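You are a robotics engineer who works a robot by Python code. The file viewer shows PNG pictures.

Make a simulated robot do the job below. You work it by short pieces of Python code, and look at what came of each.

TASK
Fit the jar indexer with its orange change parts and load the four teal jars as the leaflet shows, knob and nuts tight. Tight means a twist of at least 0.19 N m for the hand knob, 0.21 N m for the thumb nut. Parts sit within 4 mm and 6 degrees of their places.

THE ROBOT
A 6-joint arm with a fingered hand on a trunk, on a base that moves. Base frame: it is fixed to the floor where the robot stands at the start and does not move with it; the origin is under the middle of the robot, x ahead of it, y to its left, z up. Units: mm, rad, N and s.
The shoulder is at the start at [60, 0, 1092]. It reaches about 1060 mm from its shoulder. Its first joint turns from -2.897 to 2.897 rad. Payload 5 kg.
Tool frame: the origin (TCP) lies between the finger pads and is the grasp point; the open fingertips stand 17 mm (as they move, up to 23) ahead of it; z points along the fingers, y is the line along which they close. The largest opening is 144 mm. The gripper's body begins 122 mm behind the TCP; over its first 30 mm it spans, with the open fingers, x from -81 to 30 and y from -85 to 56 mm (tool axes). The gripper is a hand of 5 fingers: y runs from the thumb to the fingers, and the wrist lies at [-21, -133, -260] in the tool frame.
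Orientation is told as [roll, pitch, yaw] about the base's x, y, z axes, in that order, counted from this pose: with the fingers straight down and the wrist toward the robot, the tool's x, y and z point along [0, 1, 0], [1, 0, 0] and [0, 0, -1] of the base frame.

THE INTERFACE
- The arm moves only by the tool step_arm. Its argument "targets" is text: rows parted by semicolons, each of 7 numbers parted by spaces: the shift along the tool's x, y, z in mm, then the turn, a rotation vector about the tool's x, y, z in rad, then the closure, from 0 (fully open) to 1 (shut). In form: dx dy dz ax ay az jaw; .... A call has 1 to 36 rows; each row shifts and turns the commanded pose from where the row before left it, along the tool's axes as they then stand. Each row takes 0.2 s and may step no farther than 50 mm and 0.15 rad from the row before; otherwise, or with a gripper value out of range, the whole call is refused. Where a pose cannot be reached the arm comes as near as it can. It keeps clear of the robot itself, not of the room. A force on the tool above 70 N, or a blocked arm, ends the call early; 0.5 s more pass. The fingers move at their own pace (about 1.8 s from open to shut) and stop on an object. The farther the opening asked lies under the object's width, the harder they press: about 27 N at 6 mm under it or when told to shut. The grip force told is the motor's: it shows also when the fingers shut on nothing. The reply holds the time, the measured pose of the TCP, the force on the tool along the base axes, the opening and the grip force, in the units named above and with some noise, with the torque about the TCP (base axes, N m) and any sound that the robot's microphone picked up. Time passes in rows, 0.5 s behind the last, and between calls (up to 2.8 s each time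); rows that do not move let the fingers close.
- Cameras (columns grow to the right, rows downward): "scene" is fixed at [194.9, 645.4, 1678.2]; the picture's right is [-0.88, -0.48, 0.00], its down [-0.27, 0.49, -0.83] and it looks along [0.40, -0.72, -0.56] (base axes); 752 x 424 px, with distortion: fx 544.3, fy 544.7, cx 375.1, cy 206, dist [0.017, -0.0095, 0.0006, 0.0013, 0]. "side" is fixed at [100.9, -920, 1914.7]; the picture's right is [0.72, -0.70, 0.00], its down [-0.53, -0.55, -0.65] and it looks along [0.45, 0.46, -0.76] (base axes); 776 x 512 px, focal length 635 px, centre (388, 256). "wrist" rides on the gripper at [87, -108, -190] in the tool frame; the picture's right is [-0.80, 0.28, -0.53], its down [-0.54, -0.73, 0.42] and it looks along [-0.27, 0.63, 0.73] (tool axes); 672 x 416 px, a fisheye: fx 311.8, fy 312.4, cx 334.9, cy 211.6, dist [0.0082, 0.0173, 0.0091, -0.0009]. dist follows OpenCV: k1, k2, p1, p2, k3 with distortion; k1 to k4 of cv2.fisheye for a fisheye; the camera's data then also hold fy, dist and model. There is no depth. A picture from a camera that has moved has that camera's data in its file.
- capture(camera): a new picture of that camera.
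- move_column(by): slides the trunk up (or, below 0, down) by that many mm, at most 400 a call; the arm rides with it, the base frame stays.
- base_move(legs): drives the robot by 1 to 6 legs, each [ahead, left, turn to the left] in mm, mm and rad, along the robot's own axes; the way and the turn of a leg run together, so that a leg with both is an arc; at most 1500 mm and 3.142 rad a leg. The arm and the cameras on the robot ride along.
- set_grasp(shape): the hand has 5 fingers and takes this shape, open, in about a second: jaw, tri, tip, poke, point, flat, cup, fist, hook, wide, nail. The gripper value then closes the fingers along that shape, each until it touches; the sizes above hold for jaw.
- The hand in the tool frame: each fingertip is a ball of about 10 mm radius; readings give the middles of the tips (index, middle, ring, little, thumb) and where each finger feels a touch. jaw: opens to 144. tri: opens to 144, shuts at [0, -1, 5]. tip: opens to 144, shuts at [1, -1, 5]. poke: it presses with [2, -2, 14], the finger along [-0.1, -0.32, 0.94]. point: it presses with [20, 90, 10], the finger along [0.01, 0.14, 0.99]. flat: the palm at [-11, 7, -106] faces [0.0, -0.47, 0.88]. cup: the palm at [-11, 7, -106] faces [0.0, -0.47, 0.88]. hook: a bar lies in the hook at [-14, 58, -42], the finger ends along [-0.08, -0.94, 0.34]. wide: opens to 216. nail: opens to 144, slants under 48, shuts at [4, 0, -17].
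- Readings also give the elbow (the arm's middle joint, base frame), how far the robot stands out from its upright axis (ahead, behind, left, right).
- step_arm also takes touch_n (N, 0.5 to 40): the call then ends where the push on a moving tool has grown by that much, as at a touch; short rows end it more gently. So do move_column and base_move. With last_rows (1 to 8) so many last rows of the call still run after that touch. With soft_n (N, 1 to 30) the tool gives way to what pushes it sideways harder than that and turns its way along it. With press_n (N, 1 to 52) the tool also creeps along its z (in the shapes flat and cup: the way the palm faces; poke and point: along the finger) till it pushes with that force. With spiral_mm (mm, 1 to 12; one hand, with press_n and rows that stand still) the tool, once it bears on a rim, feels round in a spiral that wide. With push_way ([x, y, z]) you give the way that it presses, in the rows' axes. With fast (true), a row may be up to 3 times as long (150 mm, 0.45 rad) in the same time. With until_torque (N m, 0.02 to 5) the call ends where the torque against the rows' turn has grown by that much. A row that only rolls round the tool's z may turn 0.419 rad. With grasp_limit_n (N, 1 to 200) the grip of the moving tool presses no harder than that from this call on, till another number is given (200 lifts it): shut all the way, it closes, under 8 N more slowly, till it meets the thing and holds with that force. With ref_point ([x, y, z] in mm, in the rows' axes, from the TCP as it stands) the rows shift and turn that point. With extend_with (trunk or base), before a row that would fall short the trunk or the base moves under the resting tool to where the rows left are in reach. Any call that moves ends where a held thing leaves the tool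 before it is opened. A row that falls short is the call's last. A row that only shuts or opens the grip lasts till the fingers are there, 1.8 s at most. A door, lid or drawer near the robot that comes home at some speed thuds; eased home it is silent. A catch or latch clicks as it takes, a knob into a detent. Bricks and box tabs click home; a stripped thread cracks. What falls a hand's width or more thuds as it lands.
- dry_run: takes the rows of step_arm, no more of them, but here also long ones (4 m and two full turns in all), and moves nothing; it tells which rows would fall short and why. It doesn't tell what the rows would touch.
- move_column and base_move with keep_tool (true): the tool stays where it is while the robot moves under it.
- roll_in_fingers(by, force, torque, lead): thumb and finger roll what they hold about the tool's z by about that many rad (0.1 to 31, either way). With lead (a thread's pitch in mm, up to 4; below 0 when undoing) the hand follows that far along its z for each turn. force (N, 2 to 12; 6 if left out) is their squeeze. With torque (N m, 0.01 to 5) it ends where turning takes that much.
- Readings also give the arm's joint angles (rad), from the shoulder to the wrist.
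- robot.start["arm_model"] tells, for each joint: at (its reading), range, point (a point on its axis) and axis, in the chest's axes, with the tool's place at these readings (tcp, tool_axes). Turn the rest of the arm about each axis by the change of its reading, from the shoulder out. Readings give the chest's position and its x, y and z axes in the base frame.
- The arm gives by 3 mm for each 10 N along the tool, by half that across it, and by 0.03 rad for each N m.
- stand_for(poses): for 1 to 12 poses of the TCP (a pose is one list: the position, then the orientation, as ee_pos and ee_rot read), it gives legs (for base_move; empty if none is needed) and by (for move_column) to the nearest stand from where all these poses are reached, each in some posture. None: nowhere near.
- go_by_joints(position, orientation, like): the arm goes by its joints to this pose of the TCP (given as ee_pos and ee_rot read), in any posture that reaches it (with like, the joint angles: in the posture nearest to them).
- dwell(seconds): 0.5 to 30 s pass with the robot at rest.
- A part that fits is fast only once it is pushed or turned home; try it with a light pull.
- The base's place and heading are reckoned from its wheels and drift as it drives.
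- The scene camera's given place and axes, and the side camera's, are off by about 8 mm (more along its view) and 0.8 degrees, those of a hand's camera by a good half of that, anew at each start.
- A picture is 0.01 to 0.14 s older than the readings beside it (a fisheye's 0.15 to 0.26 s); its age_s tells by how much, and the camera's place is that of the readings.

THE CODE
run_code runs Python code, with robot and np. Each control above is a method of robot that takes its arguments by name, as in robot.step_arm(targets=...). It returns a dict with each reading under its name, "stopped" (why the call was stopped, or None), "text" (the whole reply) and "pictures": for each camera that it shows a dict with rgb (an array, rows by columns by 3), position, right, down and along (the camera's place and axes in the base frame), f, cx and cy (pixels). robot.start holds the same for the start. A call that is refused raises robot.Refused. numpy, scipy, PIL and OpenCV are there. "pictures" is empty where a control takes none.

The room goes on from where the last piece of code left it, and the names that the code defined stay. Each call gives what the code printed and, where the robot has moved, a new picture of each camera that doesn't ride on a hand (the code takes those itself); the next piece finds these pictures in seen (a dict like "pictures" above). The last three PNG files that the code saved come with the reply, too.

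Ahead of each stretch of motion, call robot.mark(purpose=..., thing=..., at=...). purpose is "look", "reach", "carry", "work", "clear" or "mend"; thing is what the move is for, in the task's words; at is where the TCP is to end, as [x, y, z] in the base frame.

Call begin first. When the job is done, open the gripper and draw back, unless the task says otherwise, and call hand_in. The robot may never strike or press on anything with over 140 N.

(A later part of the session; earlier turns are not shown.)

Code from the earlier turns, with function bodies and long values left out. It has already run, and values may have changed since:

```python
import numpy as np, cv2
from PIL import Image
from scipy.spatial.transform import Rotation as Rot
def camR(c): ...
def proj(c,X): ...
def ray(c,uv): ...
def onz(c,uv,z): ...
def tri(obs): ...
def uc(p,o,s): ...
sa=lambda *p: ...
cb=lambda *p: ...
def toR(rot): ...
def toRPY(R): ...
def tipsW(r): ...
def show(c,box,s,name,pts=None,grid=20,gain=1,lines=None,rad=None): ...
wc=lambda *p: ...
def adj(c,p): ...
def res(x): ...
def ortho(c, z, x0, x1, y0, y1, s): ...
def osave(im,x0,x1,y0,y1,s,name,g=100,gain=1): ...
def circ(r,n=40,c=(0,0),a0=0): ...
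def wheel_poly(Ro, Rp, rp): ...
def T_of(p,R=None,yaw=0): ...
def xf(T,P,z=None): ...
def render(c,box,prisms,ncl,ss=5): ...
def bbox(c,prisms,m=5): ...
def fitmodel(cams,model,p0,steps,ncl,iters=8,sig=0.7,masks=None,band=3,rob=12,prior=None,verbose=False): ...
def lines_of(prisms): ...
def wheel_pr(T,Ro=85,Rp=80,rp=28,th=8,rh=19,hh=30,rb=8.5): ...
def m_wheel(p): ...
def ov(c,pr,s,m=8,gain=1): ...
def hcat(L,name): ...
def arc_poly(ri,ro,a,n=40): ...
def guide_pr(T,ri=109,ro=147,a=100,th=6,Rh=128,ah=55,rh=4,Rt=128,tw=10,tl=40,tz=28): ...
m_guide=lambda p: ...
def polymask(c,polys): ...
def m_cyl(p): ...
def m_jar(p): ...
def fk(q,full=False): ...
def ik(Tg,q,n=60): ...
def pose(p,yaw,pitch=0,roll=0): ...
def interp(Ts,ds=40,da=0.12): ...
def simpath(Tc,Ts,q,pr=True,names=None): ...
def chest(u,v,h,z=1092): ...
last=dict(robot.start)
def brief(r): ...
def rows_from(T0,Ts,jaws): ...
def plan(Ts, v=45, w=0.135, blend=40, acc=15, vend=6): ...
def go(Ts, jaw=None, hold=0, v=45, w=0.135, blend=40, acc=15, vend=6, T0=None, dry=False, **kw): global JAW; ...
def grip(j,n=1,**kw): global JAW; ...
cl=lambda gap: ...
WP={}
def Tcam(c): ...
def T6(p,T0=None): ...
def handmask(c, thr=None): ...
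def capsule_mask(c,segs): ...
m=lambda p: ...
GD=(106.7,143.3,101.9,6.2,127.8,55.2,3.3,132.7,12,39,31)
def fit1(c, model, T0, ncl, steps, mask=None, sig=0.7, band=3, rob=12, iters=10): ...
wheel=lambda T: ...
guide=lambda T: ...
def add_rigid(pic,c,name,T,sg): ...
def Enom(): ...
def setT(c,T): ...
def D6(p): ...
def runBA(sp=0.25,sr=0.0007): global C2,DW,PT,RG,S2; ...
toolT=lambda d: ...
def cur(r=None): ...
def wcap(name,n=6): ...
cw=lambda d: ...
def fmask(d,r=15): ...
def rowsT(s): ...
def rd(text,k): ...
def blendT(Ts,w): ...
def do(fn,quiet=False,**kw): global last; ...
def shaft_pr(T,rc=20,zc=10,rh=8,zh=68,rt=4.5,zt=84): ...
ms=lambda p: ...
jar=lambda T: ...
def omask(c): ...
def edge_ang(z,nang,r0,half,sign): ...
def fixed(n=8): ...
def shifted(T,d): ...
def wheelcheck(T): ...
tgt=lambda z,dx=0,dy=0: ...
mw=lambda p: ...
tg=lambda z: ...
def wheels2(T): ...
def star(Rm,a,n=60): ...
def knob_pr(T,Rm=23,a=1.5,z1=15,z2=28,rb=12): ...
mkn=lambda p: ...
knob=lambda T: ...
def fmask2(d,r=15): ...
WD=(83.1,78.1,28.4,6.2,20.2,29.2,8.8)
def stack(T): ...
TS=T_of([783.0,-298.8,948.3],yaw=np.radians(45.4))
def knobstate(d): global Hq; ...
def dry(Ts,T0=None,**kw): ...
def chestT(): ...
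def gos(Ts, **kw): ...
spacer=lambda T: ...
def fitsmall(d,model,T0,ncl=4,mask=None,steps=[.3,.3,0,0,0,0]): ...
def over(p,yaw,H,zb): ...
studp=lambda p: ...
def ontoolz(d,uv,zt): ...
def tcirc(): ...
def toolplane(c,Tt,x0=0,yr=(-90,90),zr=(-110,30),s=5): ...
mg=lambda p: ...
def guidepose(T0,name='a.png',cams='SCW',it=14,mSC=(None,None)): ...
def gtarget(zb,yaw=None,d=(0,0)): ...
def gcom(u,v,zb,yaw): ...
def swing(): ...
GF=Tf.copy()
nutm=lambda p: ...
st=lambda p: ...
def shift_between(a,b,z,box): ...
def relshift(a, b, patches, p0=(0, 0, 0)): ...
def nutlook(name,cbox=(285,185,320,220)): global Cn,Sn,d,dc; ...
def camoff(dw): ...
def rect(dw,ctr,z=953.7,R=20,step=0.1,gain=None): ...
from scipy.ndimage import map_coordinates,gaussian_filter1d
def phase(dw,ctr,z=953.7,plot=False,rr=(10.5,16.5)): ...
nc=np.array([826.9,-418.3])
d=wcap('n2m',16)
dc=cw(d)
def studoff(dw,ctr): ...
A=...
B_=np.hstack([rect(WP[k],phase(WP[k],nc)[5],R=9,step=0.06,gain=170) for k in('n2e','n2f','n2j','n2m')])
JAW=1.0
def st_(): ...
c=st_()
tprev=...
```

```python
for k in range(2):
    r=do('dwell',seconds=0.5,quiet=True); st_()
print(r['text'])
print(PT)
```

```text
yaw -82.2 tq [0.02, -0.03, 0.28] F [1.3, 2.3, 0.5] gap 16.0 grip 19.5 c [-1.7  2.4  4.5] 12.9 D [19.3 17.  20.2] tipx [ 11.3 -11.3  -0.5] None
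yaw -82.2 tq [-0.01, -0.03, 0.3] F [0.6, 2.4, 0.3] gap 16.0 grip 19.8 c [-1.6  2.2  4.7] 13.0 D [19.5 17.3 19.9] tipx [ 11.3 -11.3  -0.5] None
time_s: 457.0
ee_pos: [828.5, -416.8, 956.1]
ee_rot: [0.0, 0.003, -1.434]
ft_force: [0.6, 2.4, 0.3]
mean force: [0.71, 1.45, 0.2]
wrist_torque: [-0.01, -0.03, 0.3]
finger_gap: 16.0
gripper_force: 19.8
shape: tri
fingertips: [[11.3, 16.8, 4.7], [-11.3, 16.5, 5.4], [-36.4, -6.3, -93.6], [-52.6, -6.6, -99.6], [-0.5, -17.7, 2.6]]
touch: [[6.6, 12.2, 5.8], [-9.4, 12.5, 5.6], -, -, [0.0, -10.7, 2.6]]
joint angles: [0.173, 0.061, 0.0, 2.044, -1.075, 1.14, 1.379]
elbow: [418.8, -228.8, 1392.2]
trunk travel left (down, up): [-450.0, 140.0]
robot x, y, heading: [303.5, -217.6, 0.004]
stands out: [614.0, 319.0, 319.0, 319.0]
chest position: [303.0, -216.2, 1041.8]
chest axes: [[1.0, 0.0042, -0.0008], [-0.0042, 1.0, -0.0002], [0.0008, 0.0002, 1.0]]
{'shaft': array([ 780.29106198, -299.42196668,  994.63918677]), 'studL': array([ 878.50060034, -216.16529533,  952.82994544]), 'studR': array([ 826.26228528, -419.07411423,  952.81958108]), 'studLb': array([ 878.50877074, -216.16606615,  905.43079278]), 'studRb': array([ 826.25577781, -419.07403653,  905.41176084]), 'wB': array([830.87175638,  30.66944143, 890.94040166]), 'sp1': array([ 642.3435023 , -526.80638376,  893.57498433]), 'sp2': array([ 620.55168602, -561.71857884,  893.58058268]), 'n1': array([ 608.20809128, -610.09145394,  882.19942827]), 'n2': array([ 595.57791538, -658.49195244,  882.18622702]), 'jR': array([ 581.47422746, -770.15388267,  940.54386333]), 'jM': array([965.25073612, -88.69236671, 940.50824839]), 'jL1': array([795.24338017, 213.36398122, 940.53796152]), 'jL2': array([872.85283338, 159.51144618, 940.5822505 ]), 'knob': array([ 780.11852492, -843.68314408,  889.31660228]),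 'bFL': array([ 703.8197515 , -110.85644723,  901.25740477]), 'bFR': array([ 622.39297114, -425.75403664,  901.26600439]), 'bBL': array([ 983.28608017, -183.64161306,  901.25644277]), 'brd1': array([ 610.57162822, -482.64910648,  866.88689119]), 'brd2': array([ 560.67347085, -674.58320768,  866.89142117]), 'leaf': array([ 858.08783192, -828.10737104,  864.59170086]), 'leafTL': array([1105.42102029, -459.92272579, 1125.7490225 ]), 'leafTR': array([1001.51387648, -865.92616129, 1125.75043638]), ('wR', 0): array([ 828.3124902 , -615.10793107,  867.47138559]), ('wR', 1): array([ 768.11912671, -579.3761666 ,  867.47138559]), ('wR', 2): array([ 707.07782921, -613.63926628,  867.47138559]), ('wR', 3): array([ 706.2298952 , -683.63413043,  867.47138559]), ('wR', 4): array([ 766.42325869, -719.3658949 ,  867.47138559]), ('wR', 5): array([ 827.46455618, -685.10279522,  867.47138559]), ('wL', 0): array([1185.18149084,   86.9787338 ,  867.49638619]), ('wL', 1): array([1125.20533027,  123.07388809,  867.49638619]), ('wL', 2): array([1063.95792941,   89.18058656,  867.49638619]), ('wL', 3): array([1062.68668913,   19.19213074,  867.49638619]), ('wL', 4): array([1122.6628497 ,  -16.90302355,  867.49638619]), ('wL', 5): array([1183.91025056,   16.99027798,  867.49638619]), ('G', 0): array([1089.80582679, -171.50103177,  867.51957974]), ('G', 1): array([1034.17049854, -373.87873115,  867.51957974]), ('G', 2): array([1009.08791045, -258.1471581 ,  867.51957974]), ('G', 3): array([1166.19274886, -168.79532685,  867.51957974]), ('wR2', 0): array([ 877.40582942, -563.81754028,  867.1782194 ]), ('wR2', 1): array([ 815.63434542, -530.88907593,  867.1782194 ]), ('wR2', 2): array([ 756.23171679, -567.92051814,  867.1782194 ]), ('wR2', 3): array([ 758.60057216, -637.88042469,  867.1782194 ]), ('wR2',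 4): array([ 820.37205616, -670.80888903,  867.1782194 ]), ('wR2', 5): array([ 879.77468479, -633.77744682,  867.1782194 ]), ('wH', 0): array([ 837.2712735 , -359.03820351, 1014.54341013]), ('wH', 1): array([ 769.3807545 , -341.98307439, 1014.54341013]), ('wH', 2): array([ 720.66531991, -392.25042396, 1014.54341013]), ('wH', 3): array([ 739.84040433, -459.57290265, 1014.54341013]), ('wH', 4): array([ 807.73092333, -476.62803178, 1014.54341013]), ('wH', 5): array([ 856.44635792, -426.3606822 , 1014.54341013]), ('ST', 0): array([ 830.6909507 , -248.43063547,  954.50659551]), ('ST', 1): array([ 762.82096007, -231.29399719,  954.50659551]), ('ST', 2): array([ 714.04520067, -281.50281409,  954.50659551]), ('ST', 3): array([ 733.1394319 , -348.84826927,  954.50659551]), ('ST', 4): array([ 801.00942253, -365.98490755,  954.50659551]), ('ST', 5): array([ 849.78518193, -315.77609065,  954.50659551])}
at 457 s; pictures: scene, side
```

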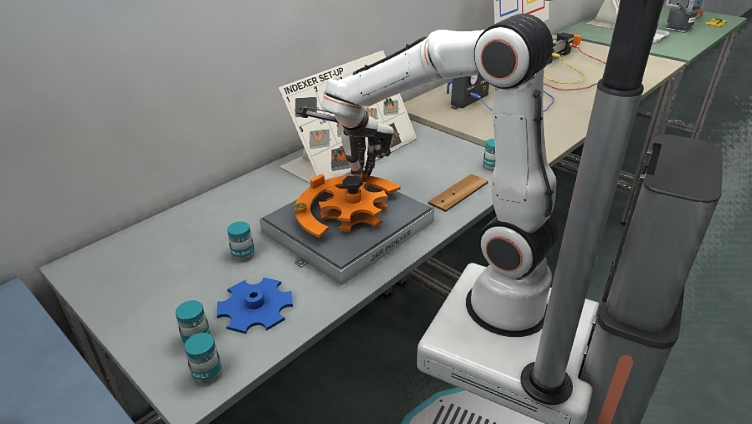

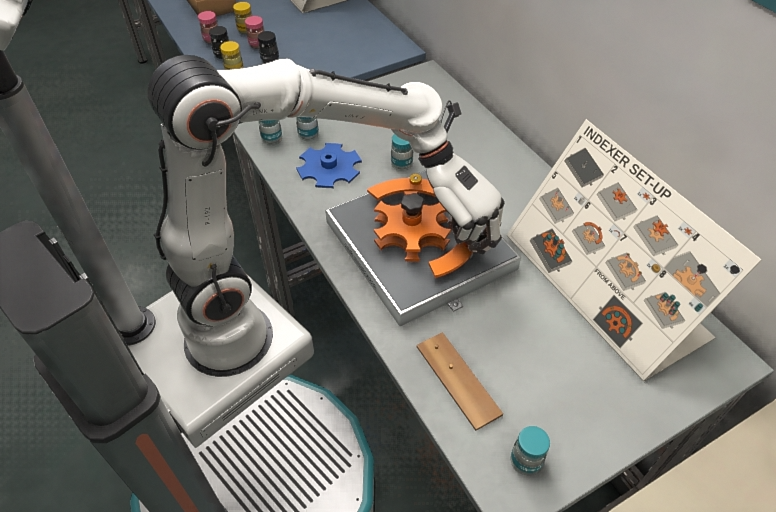

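```python
Sn,Cn=fixed(12)
J={k:PT[k].copy() for k in('jR','jM','jL1','jL2')}
ims=[]
for k,wk in(('jM','n1e'),('jM','n2g'),('jR','n1d')):
    c=cw(WP[wk]); m=jar(T_of(J[k])); ims.append(ov(c,m,5,gain=1.2))
hcat(ims,'a.png')
hcat([ov(Sn,jar(T_of(J['jR'])),6)]+[ov(Cn,jar(T_of(J[k])),6) for k in('jM','jL1','jL2')],'b.png')
print(WD,GD)
AX=np.array([782.6,-298.7]); PK={n:AX+78.1*np.array([np.cos(np.radians(a)),np.sin(np.radians(a))]) for n,a in(('P1',15.4),('P2',-44.6),('P3',75.4),('P4',-104.6))}; print(PK)
```

```text
(83.1, 78.1, 28.4, 6.2, 20.2, 29.2, 8.8) (106.7, 143.3, 101.9, 6.2, 127.8, 55.2, 3.3, 132.7, 12, 39, 31)
{'P1': array([ 857.89585107, -277.96006722]), 'P2': array([ 838.20923419, -353.53815344]), 'P3': array([ 802.28661688, -223.12191379]), 'P4': array([ 762.91338312, -374.27808621])}
at 457 s; pictures: a.png, b.png
```

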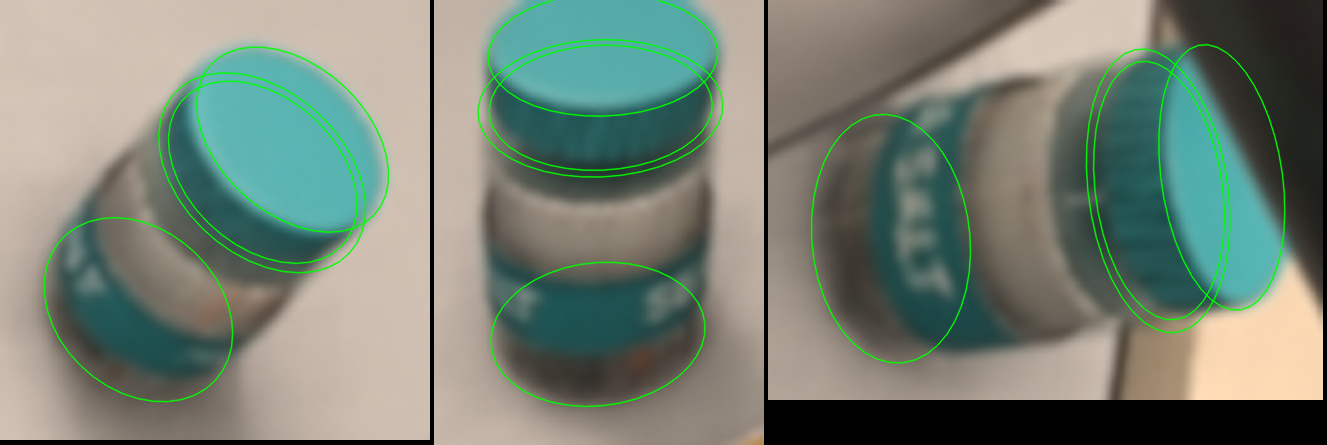

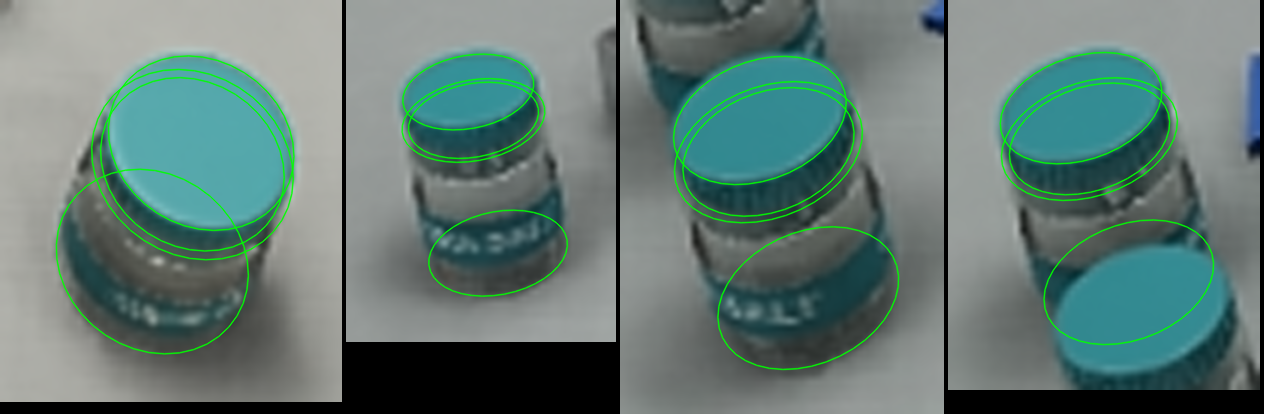

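```python
def Rz(a): T=np.eye(4); T[:3,:3]=Rot.from_euler('z',a,degrees=True).as_matrix(); return T
def fitwg(c,mask,sig=1.0,p0=np.zeros(7),steps=[.4,.4,.6,.2,.4,.4,.2],it=10):
    def model(p):
        G=T_of([p[4],p[5],p[2]])@T_of(GF[:3,3])@Rz(p[6])@T_of(-GF[:3,3])@GF; W=T_of(p[:3])@TS@Rz(p[3])
        return guide(G)+[(a,b,c_,d_,None if e is None else e+6,f+6) for a,b,c_,d_,e,f in stack(W)]
    p=fitmodel(c,model,p0,steps,12,iters=it,masks=mask,sig=sig,band=4,rob=12)
    return p,model(p)
for k in('n2c','n2d','n2e','n2f','n2g','n2m','n1e','n1h'):
    c=cw(WP[k]); p,m=fitwg([c],[fmask(c)&omask(c)|fmask(c)])
    print(k,'wheel',(TS[:2,3]+p[:2]).round(1),'ang %.2f'%(45.4+p[3]),'dz %.1f'%p[2],'guide-wheel',(GF[:2,3]+p[4:6]-TS[:2,3]-p[:2]).round(1),'gang %.2f'%p[6])
    if k=='n2f': show(c,(50,40,380,410),3,'a.png',lines=lines_of(m),grid=0)
```

```text
n2c wheel [ 782.3 -299.4] ang 45.93 dz 1.2 guide-wheel [-1.4  0.6] gang 0.01
n2d wheel [ 783.2 -298.7] ang 45.82 dz 0.8 guide-wheel [-1.3  0.6] gang -0.12
n2e wheel [ 782.7 -297.9] ang 45.84 dz 1.1 guide-wheel [-1.2 -0. ] gang 0.06
n2f wheel [ 782.5 -299.1] ang 45.87 dz -0.4 guide-wheel [-1.3  0.2] gang 0.05
n2g wheel [ 782.6 -297.4] ang 45.76 dz 0.4 guide-wheel [-1.2 -0.1] gang -0.08
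n2m wheel [ 782.3 -298.9] ang 46.04 dz 1.5 guide-wheel [-1.9  1.1] gang -0.14
n1e wheel [ 781.4 -298.4] ang 45.92 dz -0.8 guide-wheel [-1.4  0.1] gang 0.10
n1h wheel [ 780.8 -297.8] ang 45.89 dz -0.3 guide-wheel [-2.1  0.7] gang -0.20
at 457 s; pictures: a.png
```

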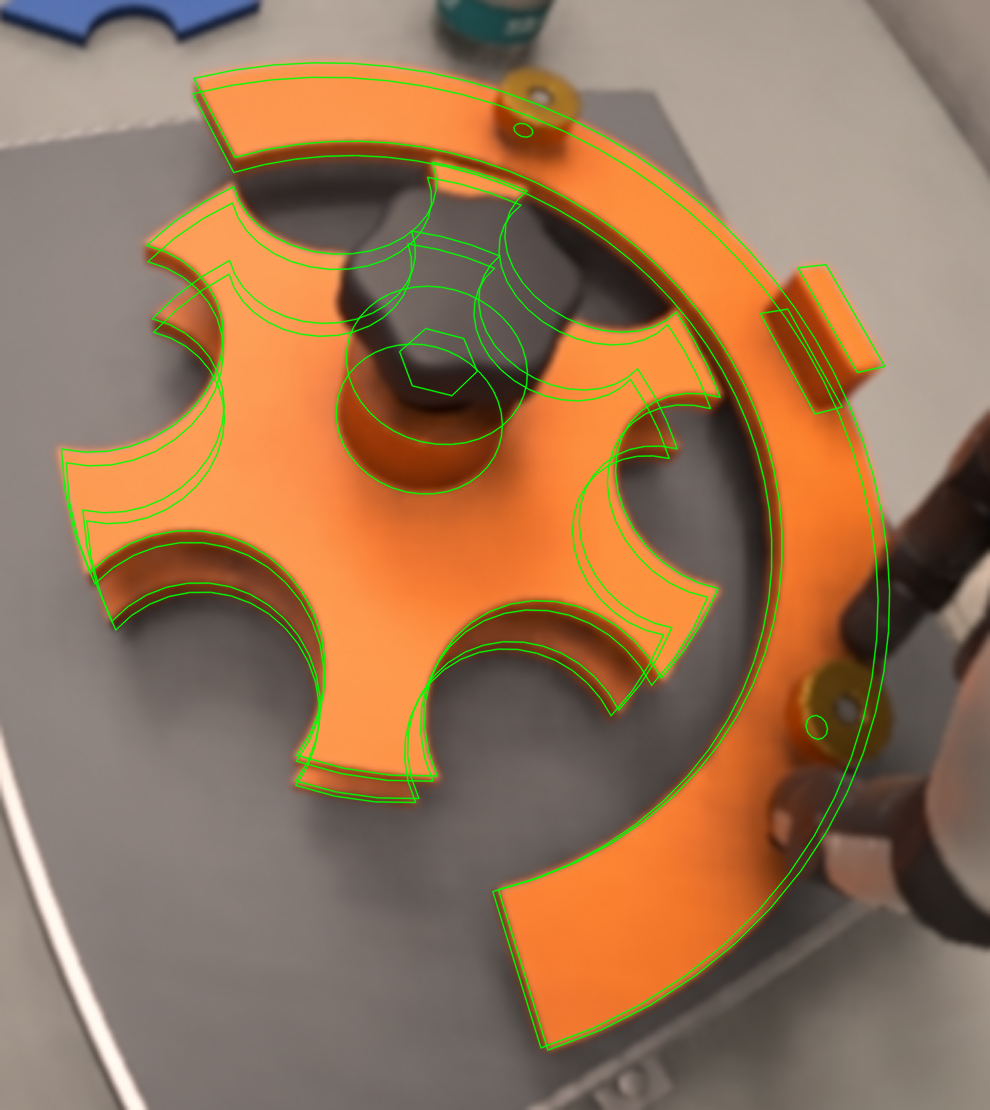

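```python
AX=np.array([782.4,-298.5]); ua=lambda a:np.array([np.cos(np.radians(a)),np.sin(np.radians(a))])
PK={n:AX+R*ua(a) for n,a,R in(('P1',15.9,77.7),('P2',-44.1,77.7),('P3',75.9,78.2),('P4',-104.1,78.2))}; print(PK)
Hj=T_of([0,0.5,0])
G=over(J['jR'],-30,Hj,939.5)
T0=cur()
path=[shifted(T0,[0,0,55]),pose([740,-570,1030],-58),shifted(G,[0,0,75]),G]
# look ahead: the whole job's joint path
q=np.array(last['joint angles'])
seq=[T0]+path+[shifted(G,[0,0,110]),pose([790,-520,1060],0),over(PK['P2'],15.9,Hj,1060),over(PK['P2'],15.9,Hj,984)]
q=simpath(chestT(),seq,q)
robot.mark(purpose='clear',thing='second thumb nut',at=[float(x) for x in shifted(T0,[0,0,30])[:3,3]])
JAW=cl(36); r=do('step_arm',targets='0 0 -0.8 0 0 0 %.4f; 0 0 0 0 0 0 %.4f'%(cl(20),JAW))
robot.mark(purpose='reach',thing='first teal jar',at=[float(x) for x in G[:3,3]])
path[0]=shifted(cur(),[0,0,55])
r=gos(path,jaw=[cl(36),cl(64),cl(64),cl(64)],acc=12,vend=4,w=0.12,hold=2)
def jarlook(name,Tj):
    global d,dc,Sn,Cn
    d=wcap(name); dc=cw(d); Sn,Cn=fixed()
    m=jar(Tj); hcat([ov(dc,m,5,gain=1.2),ov(Sn,m,6),ov(Cn,m,6)],'a.png')
jarlook('j1a',T_of(J['jR']))
```

```text
{'P1': array([ 857.12729975, -277.21336871]), 'P2': array([ 838.19841334, -352.5724243 ]), 'P3': array([ 801.45069392, -222.6560084 ]), 'P4': array([ 763.34930608, -374.3439916 ])}
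Traceback (most recent call last):
  File "code121", line 10, in <module>
    q=simpath(chestT(),seq,q)
  File "code10", line 31, in simpath
    qn,ep,er,s=ik(Ti@T,q); dq=max(dq,np.abs(qn-q).max()); q=qn; w=max(w,ep+er*300); sm=min(sm,s)
               ~~^^^^^^^^
  File "code10", line 13, in ik
    T,pts,axs=fk(q,True); e=np.r_[(Tg[:3,3]-T[:3,3])/300,Rot.from_matrix(Tg[:3,:3]@T[:3,:3].T).as_rotvec()]
              ~~^^^^^^^^
  File "code10", line 6, in fk
    pts.append(xf(T,AP[i])[0]); a=AX[i]/np.linalg.norm(AX[i]); axs.append(T[:3,:3]@a)
                                                                          ~~~~~~~~^~
ValueError: matmul: Input operand 1 does not have enough dimensions (has 0, gufunc core with signature (n?,k),(k,m?)->(n?,m?) requires 1)
at 457 s; pictures: none, as the robot has not moved
```

```python
WC=AX.copy(); AX=np.array(robot.start['arm_model']['axis'],float)
import types,dis
mine={'Rz','J','G','st','rect','mod','pat','phase','ua','PK','Hj','Hc','Hn','nc','A','L','B','P','d0','dx','known','WC','TN','TN2','seq','path','tp','X','q','s','e','c','p','d','r','k','m','ex','ims','G2','H2','Tt','tips','cc','ph','Ts','si','y','i','t','fn','kw','n','L2','B_'}
def gl(co):
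    S={i.argval for i in dis.get_instructions(co) if i.opname=='LOAD_GLOBAL'}
    for k_ in co.co_consts:
        if isinstance(k_,types.CodeType): S|=gl(k_)
    return S
for n_,f_ in list(globals().items()):
    if isinstance(f_,types.FunctionType) and f_.__globals__ is globals():
        u=gl(f_.__code__)&mine
        if u: print(n_,u)
q=np.array(last['joint angles']); print(xf(chestT(),fk(q)[:3,3]))
q=simpath(chestT(),seq,q)
```

```text
f {'A'}
edge_ang {'G', 'c'}
nutlook {'d'}
studoff {'phase'}
fitwg {'Rz'}
[[ 830.25204652 -417.06611473  956.56361083]]
0 err 0.0 smin 0.40 dq 0.07 [ 0.17 -0.    1.97 -1.06  1.26  1.24] elbow [ 402. -222. 1396.]
1 err 0.1 smin 0.24 dq 0.28 [ 0.73 -0.15  2.08 -0.49  0.71  0.31] elbow [ 352. -205. 1398.]
2 err 0.1 smin 0.23 dq 0.32 [ 1.4   0.22  1.7   0.37  1.03 -1.48] elbow [ 384. -329. 1379.]
3 err 0.0 smin 0.32 dq 0.08 [ 1.4   0.29  1.8   0.52  0.87 -1.58] elbow [ 388. -352. 1370.]
4 err 0.0 smin 0.34 dq 0.08 [ 1.4   0.2   1.64  0.31  1.11 -1.44] elbow [ 383. -322. 1381.]
5 err 0.0 smin 0.37 dq 0.07 [ 0.84 -0.02  1.87  0.31  1.07 -1.41] elbow [ 386. -240. 1396.]
6 err 0.0 smin 0.35 dq 0.07 [ 0.51 -0.12  1.97  0.3   1.03 -1.34] elbow [ 361. -214. 1398.]
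7 err 0.0 smin 0.31 dq 0.09 [ 0.51 -0.06  2.1   0.47  0.85 -1.45] elbow [ 380. -225. 1397.]
at 457 s; pictures: none, as the robot has not moved
```

```python
robot.mark(purpose='clear',thing='second thumb nut',at=[float(x) for x in shifted(T0,[0,0,30])[:3,3]])
JAW=cl(36); r=do('step_arm',targets='0 0 -0.8 0 0 0 %.4f; 0 0 0 0 0 0 %.4f'%(cl(20),JAW))
robot.mark(purpose='reach',thing='first teal jar',at=[float(x) for x in G[:3,3]])
path[0]=shifted(cur(),[0,0,55])
r=gos(path,jaw=[cl(38),cl(64),cl(64),cl(64)],acc=12,vend=4,w=0.12,hold=2)
def jarlook(name,Tj):
    global d,dc,Sn,Cn
    d=wcap(name); dc=cw(d); Sn,Cn=fixed()
    m=jar(Tj); hcat([ov(dc,m,5,gain=1.2),ov(Sn,m,6),ov(Cn,m,6)],'a.png')
jarlook('j1a',T_of(J['jR']))
p,m=fitwg([Sn,Cn],[omask(Sn),omask(Cn)],sig=0.7); print('fixed: wheel',(TS[:2,3]+p[:2]).round(1),'ang %.2f'%(45.4+p[3]),'dz %.1f'%p[2],'guide-wheel',(GF[:2,3]+p[4:6]-TS[:2,3]-p[:2]).round(1),'gang %.2f'%p[6])
hcat([show(Sn,(360,165,490,285),5,None,grid=0),show(Cn,(288,160,408,245),5,None,grid=0)],'b.png')
```

```text
time_s 458.7 | ee_pos [828.4, -416.8, 956.2] | ee_rot [-0.001, 0.0, -1.441] | ft_force [-0.1, 0.0, -0.5] | wrist_torque [0.02, -0.04, -0.02] | finger_gap 34.7 | gripper_force 0.0 | stopped None
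    fingertips: [[11.1, 27.9, 6.2], [-11.5, 27.8, 4.9], [-35.9, -9.9, -78.8], [-51.2, -11.9, -88.5], [-0.3, -29.7, 5.3]]
    joints allow a turn about the tool's z of: [2.793, -0.698]
    meas [ 827.6 -417.3  956.5] [ -0.05   0.04 -82.61] cmd [ 827.7 -416.7  956.5] [ -0.03   0.07 -82.41]
time_s 463.1 | ee_pos [579.2, -767.2, 939.3] | ee_rot [0.002, -0.001, -0.532] | ft_force [0.0, 0.0, 0.5] | wrist_torque [0.01, 0.0, -0.01] | finger_gap 60.7 | gripper_force 0.0 | stopped None
    mean force: [-0.03, 0.0, -0.18]
    fingertips: [[13.4, 40.5, 5.4], [-12.1, 41.7, 5.5], [-35.9, -9.9, -78.8], [-51.2, -11.9, -88.5], [-1.4, -42.5, 5.2]]
    joints allow a turn about the tool's z of: [0.349, -1.396]
    meas [ 578.5 -767.9  938.5] [  0.06   0.03 -30.51] cmd [ 580.4 -769.4  939.2] [  0.02   0.01 -30.13]
fixed: wheel [ 781.8 -298.8] ang 45.89 dz 0.2 guide-wheel [-1.4  0.4] gang 0.04
at 463 s; pictures: scene, side, w.png, a.png, b.png
```

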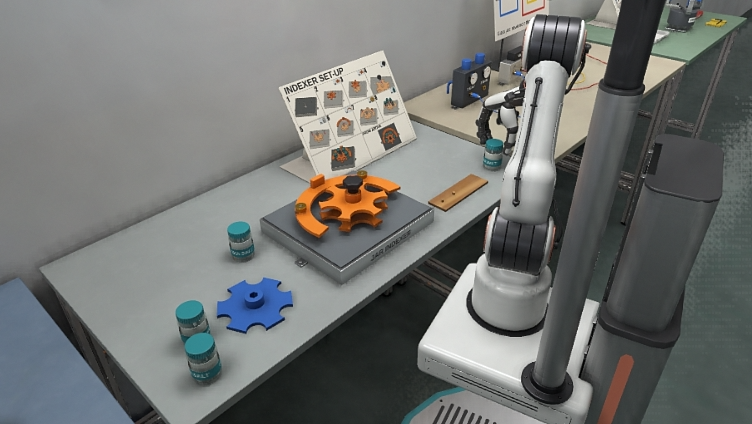

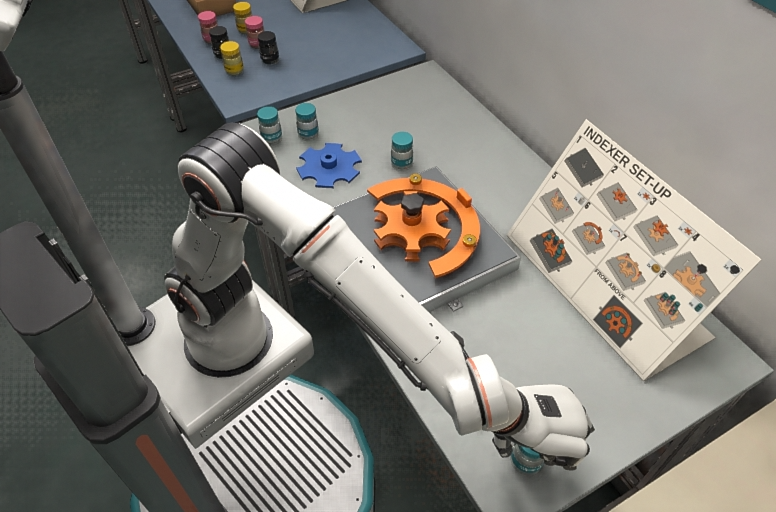

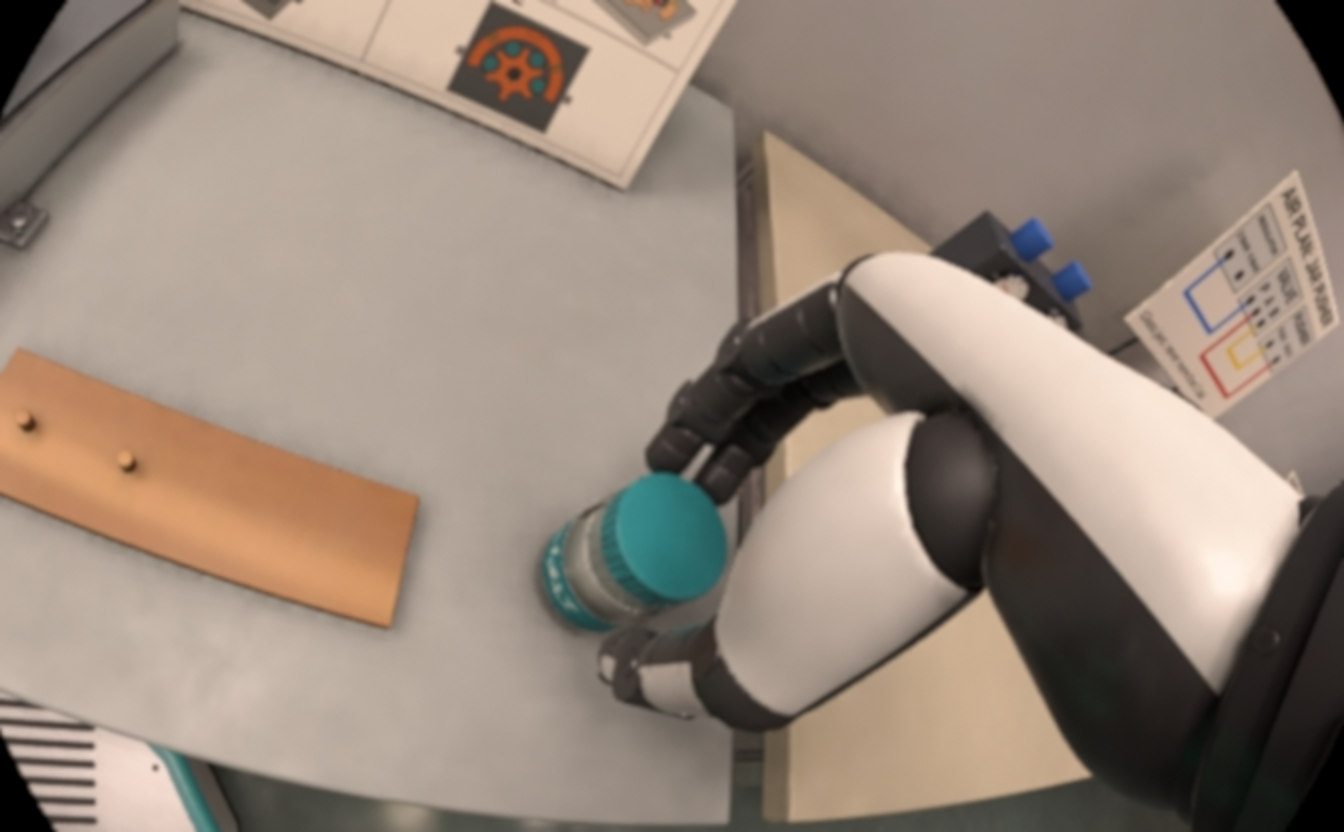

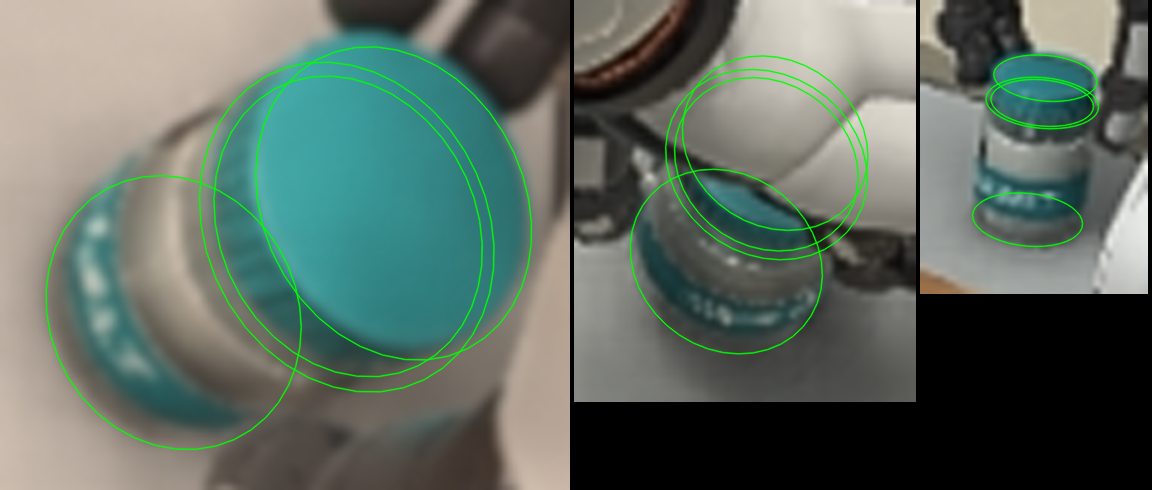

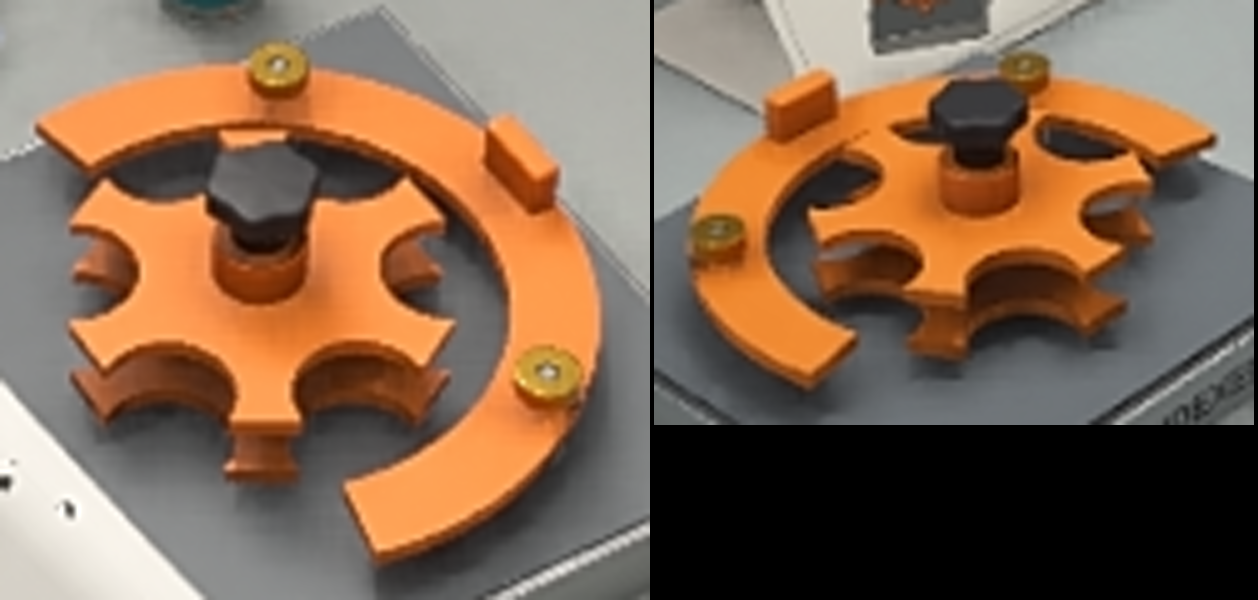

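```python
def tealpts(c,ctr,z,rr=(18,31),top=True):
    # outline of the lid's top face along rays from its middle
    I=np.asarray(c['rgb'],float); th=np.radians(np.arange(0,360,4.)); r=np.arange(rr[0],rr[1],0.1)
    P=np.stack([ctr[0]+np.outer(np.cos(th),r),ctr[1]+np.outer(np.sin(th),r),np.full((len(th),len(r)),z)],-1).reshape(-1,3)
    uv=proj(c,P); S=np.stack([map_coordinates(I[...,k],uv.T[::-1],order=1,mode='nearest') for k in range(3)],-1).reshape(len(th),len(r),3)
    f=(S[...,1]+S[...,2])/2-S[...,0]*0.9
    g=-gaussian_filter1d(f,5,axis=1,order=1); g[:,:6]=0; g[:,-6:]=0
    ww=np.clip(g-0.7*g.max(1,keepdims=True),0,None); e=(ww*r).sum(1)/(ww.sum(1)+1e-9); w=np.minimum(g.max(1),np.percentile(g.max(1),50))*(f[:,:15].mean(1)>25)
    return th,e,w
def lidfit(c,ctr,z,R=None):
    ctr=np.array(ctr[:2],float)
    for it in range(4):
        th,e,w=tealpts(c,ctr,z); A=np.stack([np.cos(th),np.sin(th),np.ones_like(th)],1); ww=w.copy()
        for k in range(10):
            s=np.linalg.lstsq(A*ww[:,None],e*ww,rcond=None)[0]; ww=w/(1+((e-A@s)/0.5)**2)
        ctr+=s[:2]
    return np.r_[ctr,z],s[2],(np.abs(e-A@s)<0.6).mean()
X,R,ok=lidfit(dc,J['jR'],940.5); print(X,R,ok,'in tool',xf(np.linalg.inv(d['T']),X)[0],d['T'][:3,3])
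ov(dc,jar(T_of(X)),5); hcat([ov(dc,jar(T_of(X)),6)],'a.png')
```

```text
[ 583.47039105 -769.62459317  940.5       ] 24.84925840029522 0.8444444444444444 in tool [ 1.97039711  5.44156118 -2.86873169] [ 577.77778271 -768.5542549   937.64145831]
at 463 s; pictures: a.png
```

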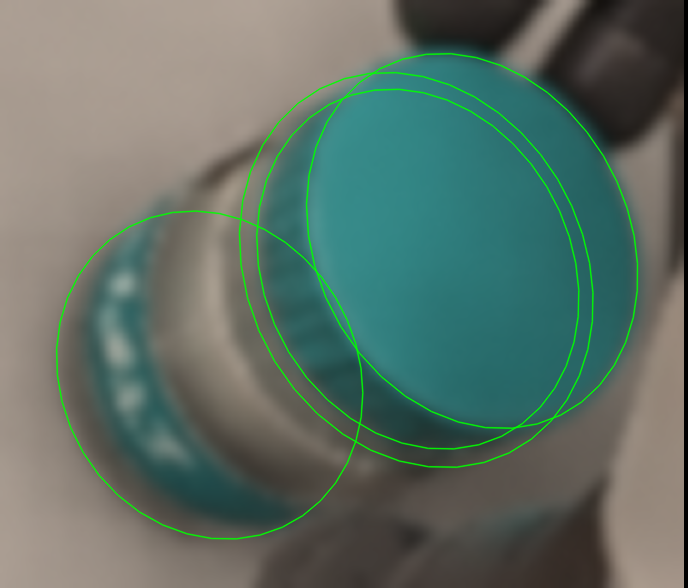

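```python
JAW=cl(30)
r=do('step_arm',targets='0.8 2.5 -0.2 0 0 0 %.4f; 0.7 2.4 -0.2 0 0 0 %.4f; 0 0 0 0 0 0 %.4f; 0 0 0 0 0 0 %.4f; 0 0 0 0 0 0 %.4f'%(cl(60),cl(55),JAW,JAW,JAW),grasp_limit_n=20)
c=st_()
d=wcap('j1b'); dc=cw(d); X,R,ok=lidfit(dc,d['T'][:3,3],940.5); print(X,R,ok,'in tool',xf(np.linalg.inv(d['T']),X)[0],d['T'][:3,3])
```

```text
time_s 465.2 | ee_pos [584.7, -769.6, 937.5] | ee_rot [0.002, -0.003, -0.532] | ft_force [0.0, 0.0, 0.0] | wrist_torque [-0.02, -0.01, -0.01] | finger_gap 43.5 | gripper_force 20.2 | stopped None
    mean force: [0.14, 0.12, 0.22]
    fingertips: [[12.5, 30.2, 5.0], [-13.2, 31.1, 5.5], [-34.6, -8.1, -88.7], [-50.3, -8.8, -97.7], [-0.4, -31.8, 3.7]]
    touch: [[9.0, 22.6, 4.4], [-10.7, 23.5, 4.9], -, -, [0.0, -23.8, 4.3]]
    joints allow a turn about the tool's z of: [0.349, -1.396]
    meas [ 584.1 -769.6  938.4] [  0.1   -0.14 -30.46] cmd [ 585.1 -770.3  939.3] [  0.04  -0.03 -30.21]
yaw -30.5 tq [-0.02, -0.01, -0.01] F [0.0, 0.0, 0.0] gap 43.5 grip 20.2 c [-1.9  0.6  4.5] 24.5 D [32.9 32.5 32.5] tipx [ 12.5 -13.2  -0.4] None
[ 584.58196104 -771.72983025  940.5       ] 24.861348041103565 0.7 in tool [-1.28785981  1.99560614 -1.19289602] [ 583.51652066 -769.60805517  939.30545617]
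at 465 s; pictures: scene, side, w.png
```

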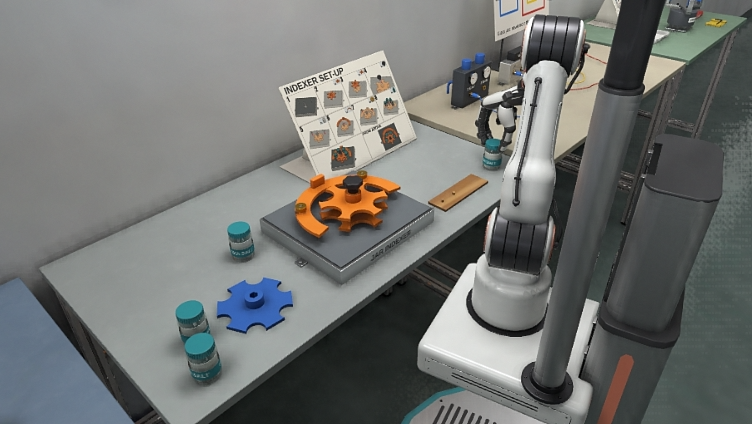

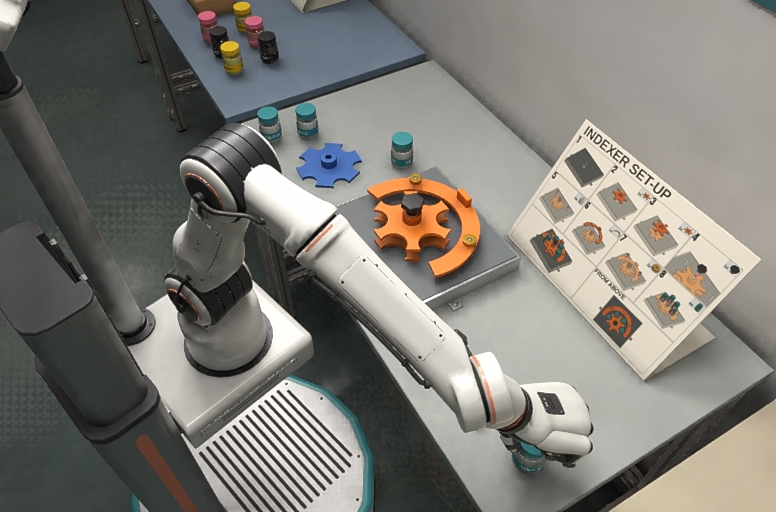

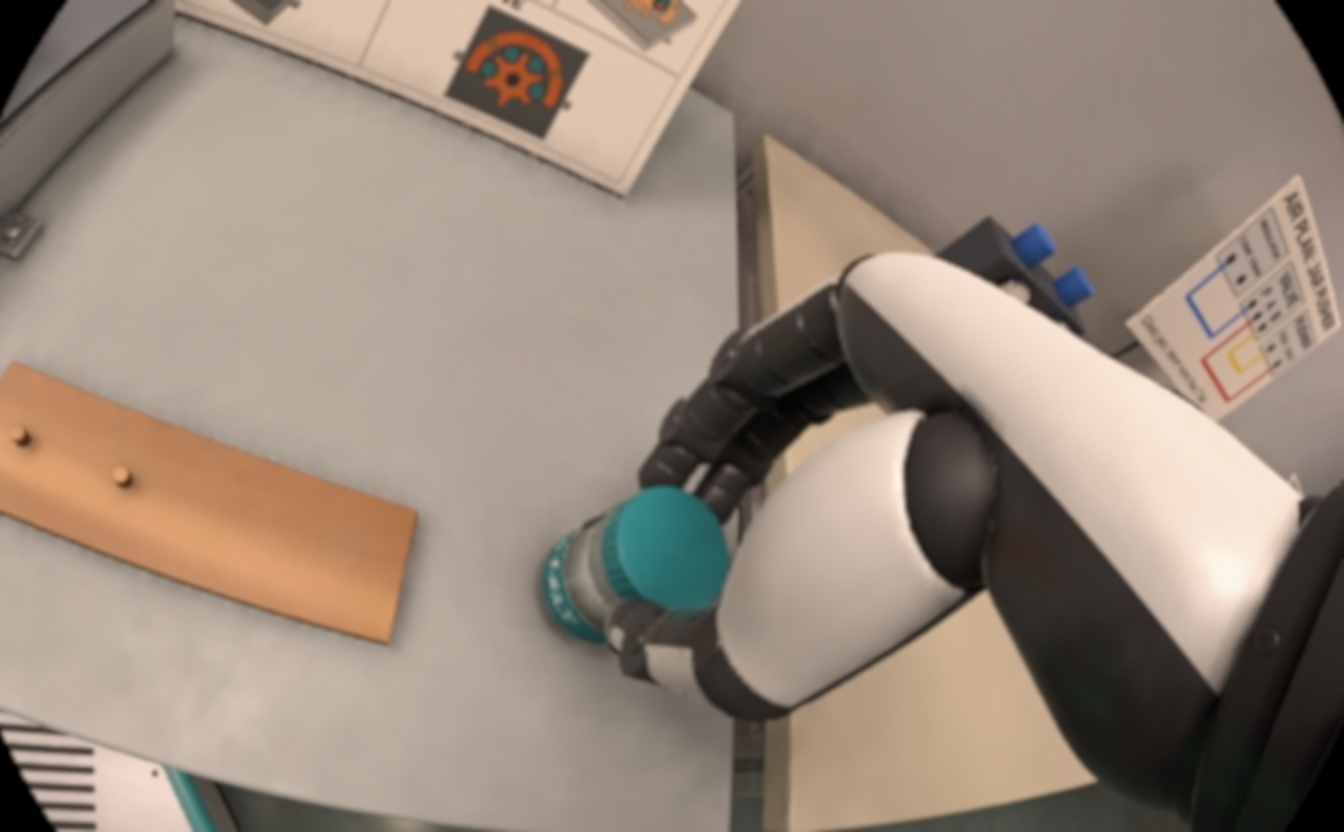

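```python
Hj1=T_of([-1.1,1.1,76.8])
B=over(PK['P2'],15.9,Hj1,963)
robot.mark(purpose='carry',thing='first teal jar',at=[float(x) for x in over(PK['P2'],15.9,Hj1,905.4)[:3,3]])
T0=cur()
path=[shifted(T0,[0,0,110]),pose([790,-520,1075],0),shifted(B,[0,0,40]),B]
r=gos(path,acc=10,vend=4,hold=3)
def hoverlook(name,Hb,pk,show_=True):
    # where the held jar's lid and foot are, against the pocket
    global d,dc,Sn,Cn
    d=wcap(name); dc=cw(d); Sn,Cn=fixed()
    Tl=d['T']@T_of([Hb[0,3],Hb[1,3],Hb[2,3]-79]); X,R,ok=lidfit(dc,Tl[:3,3],Tl[2,3])
    print('lid (wrist)',X.round(1),'R %.2f ok %.2f'%(R,ok),'in tool',xf(np.linalg.inv(d['T']),X)[0].round(1))
    m=jar(T_of(X)); mk=fmask(dc)&capsule_mask(dc,[(proj(dc,X[None])[0],proj(dc,X[None]-[0,0,79])[0],36)])
    p,mw=fitwg([dc],[mk]); print('wheel (wrist)',(TS[:2,3]+p[:2]).round(1),'ang %.2f dz %.1f'%(45.4+p[3],p[2]),'guide-wheel',(GF[:2,3]+p[4:6]-TS[:2,3]-p[:2]).round(1))
    print('pocket - lid (wrist)',(pk-WC+TS[:2,3]+p[:2]-X[:2]).round(1))
    if show_: hcat([ov(dc,m,5,m=20,gain=1.2),ov(Sn,m,7),ov(Cn,m,7)],'a.png')
    return X
WC=np.array([782.4,-298.5])
X=hoverlook('j1c',Hj1,PK['P2'])
```

```text
time_s 470.6 | ee_pos [837.9, -352.3, 1040.7] | ee_rot [0.001, 0.003, 0.276] | ft_force [-0.3, -0.1, -1.7] | wrist_torque [0.02, 0.03, -0.01] | finger_gap 42.7 | gripper_force 19.7 | stopped None
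    mean force: [-0.08, -0.29, -2.3]
    fingertips: [[12.7, 29.9, 4.8], [-13.2, 31.1, 5.5], [-36.2, -6.1, -93.7], [-51.7, -8.4, -100.1], [-0.9, -31.7, 3.9]]
    touch: [[10.2, 22.6, 4.7], [-11.3, 23.6, 5.2], -, -, [-0.9, -23.4, 4.8]]
    joints allow a turn about the tool's z of: [4.538, -1.396]
    meas [ 836.8 -351.8 1040.4] [ 0.07  0.21 15.82] cmd [ 836.8 -351.8 1040. ] [ 0.02  0.05 15.88]
lid (wrist) [ 837.3 -352.  1042.3] R 24.62 ok 0.74 in tool [-1.1  1.3 -2.2]
wheel (wrist) [ 781.6 -298.3] ang 46.08 dz 0.0 guide-wheel [-1.9 -0.2]
pocket - lid (wrist) [ 0.1 -0.4]
at 471 s; pictures: scene, side, w.png, a.png
```

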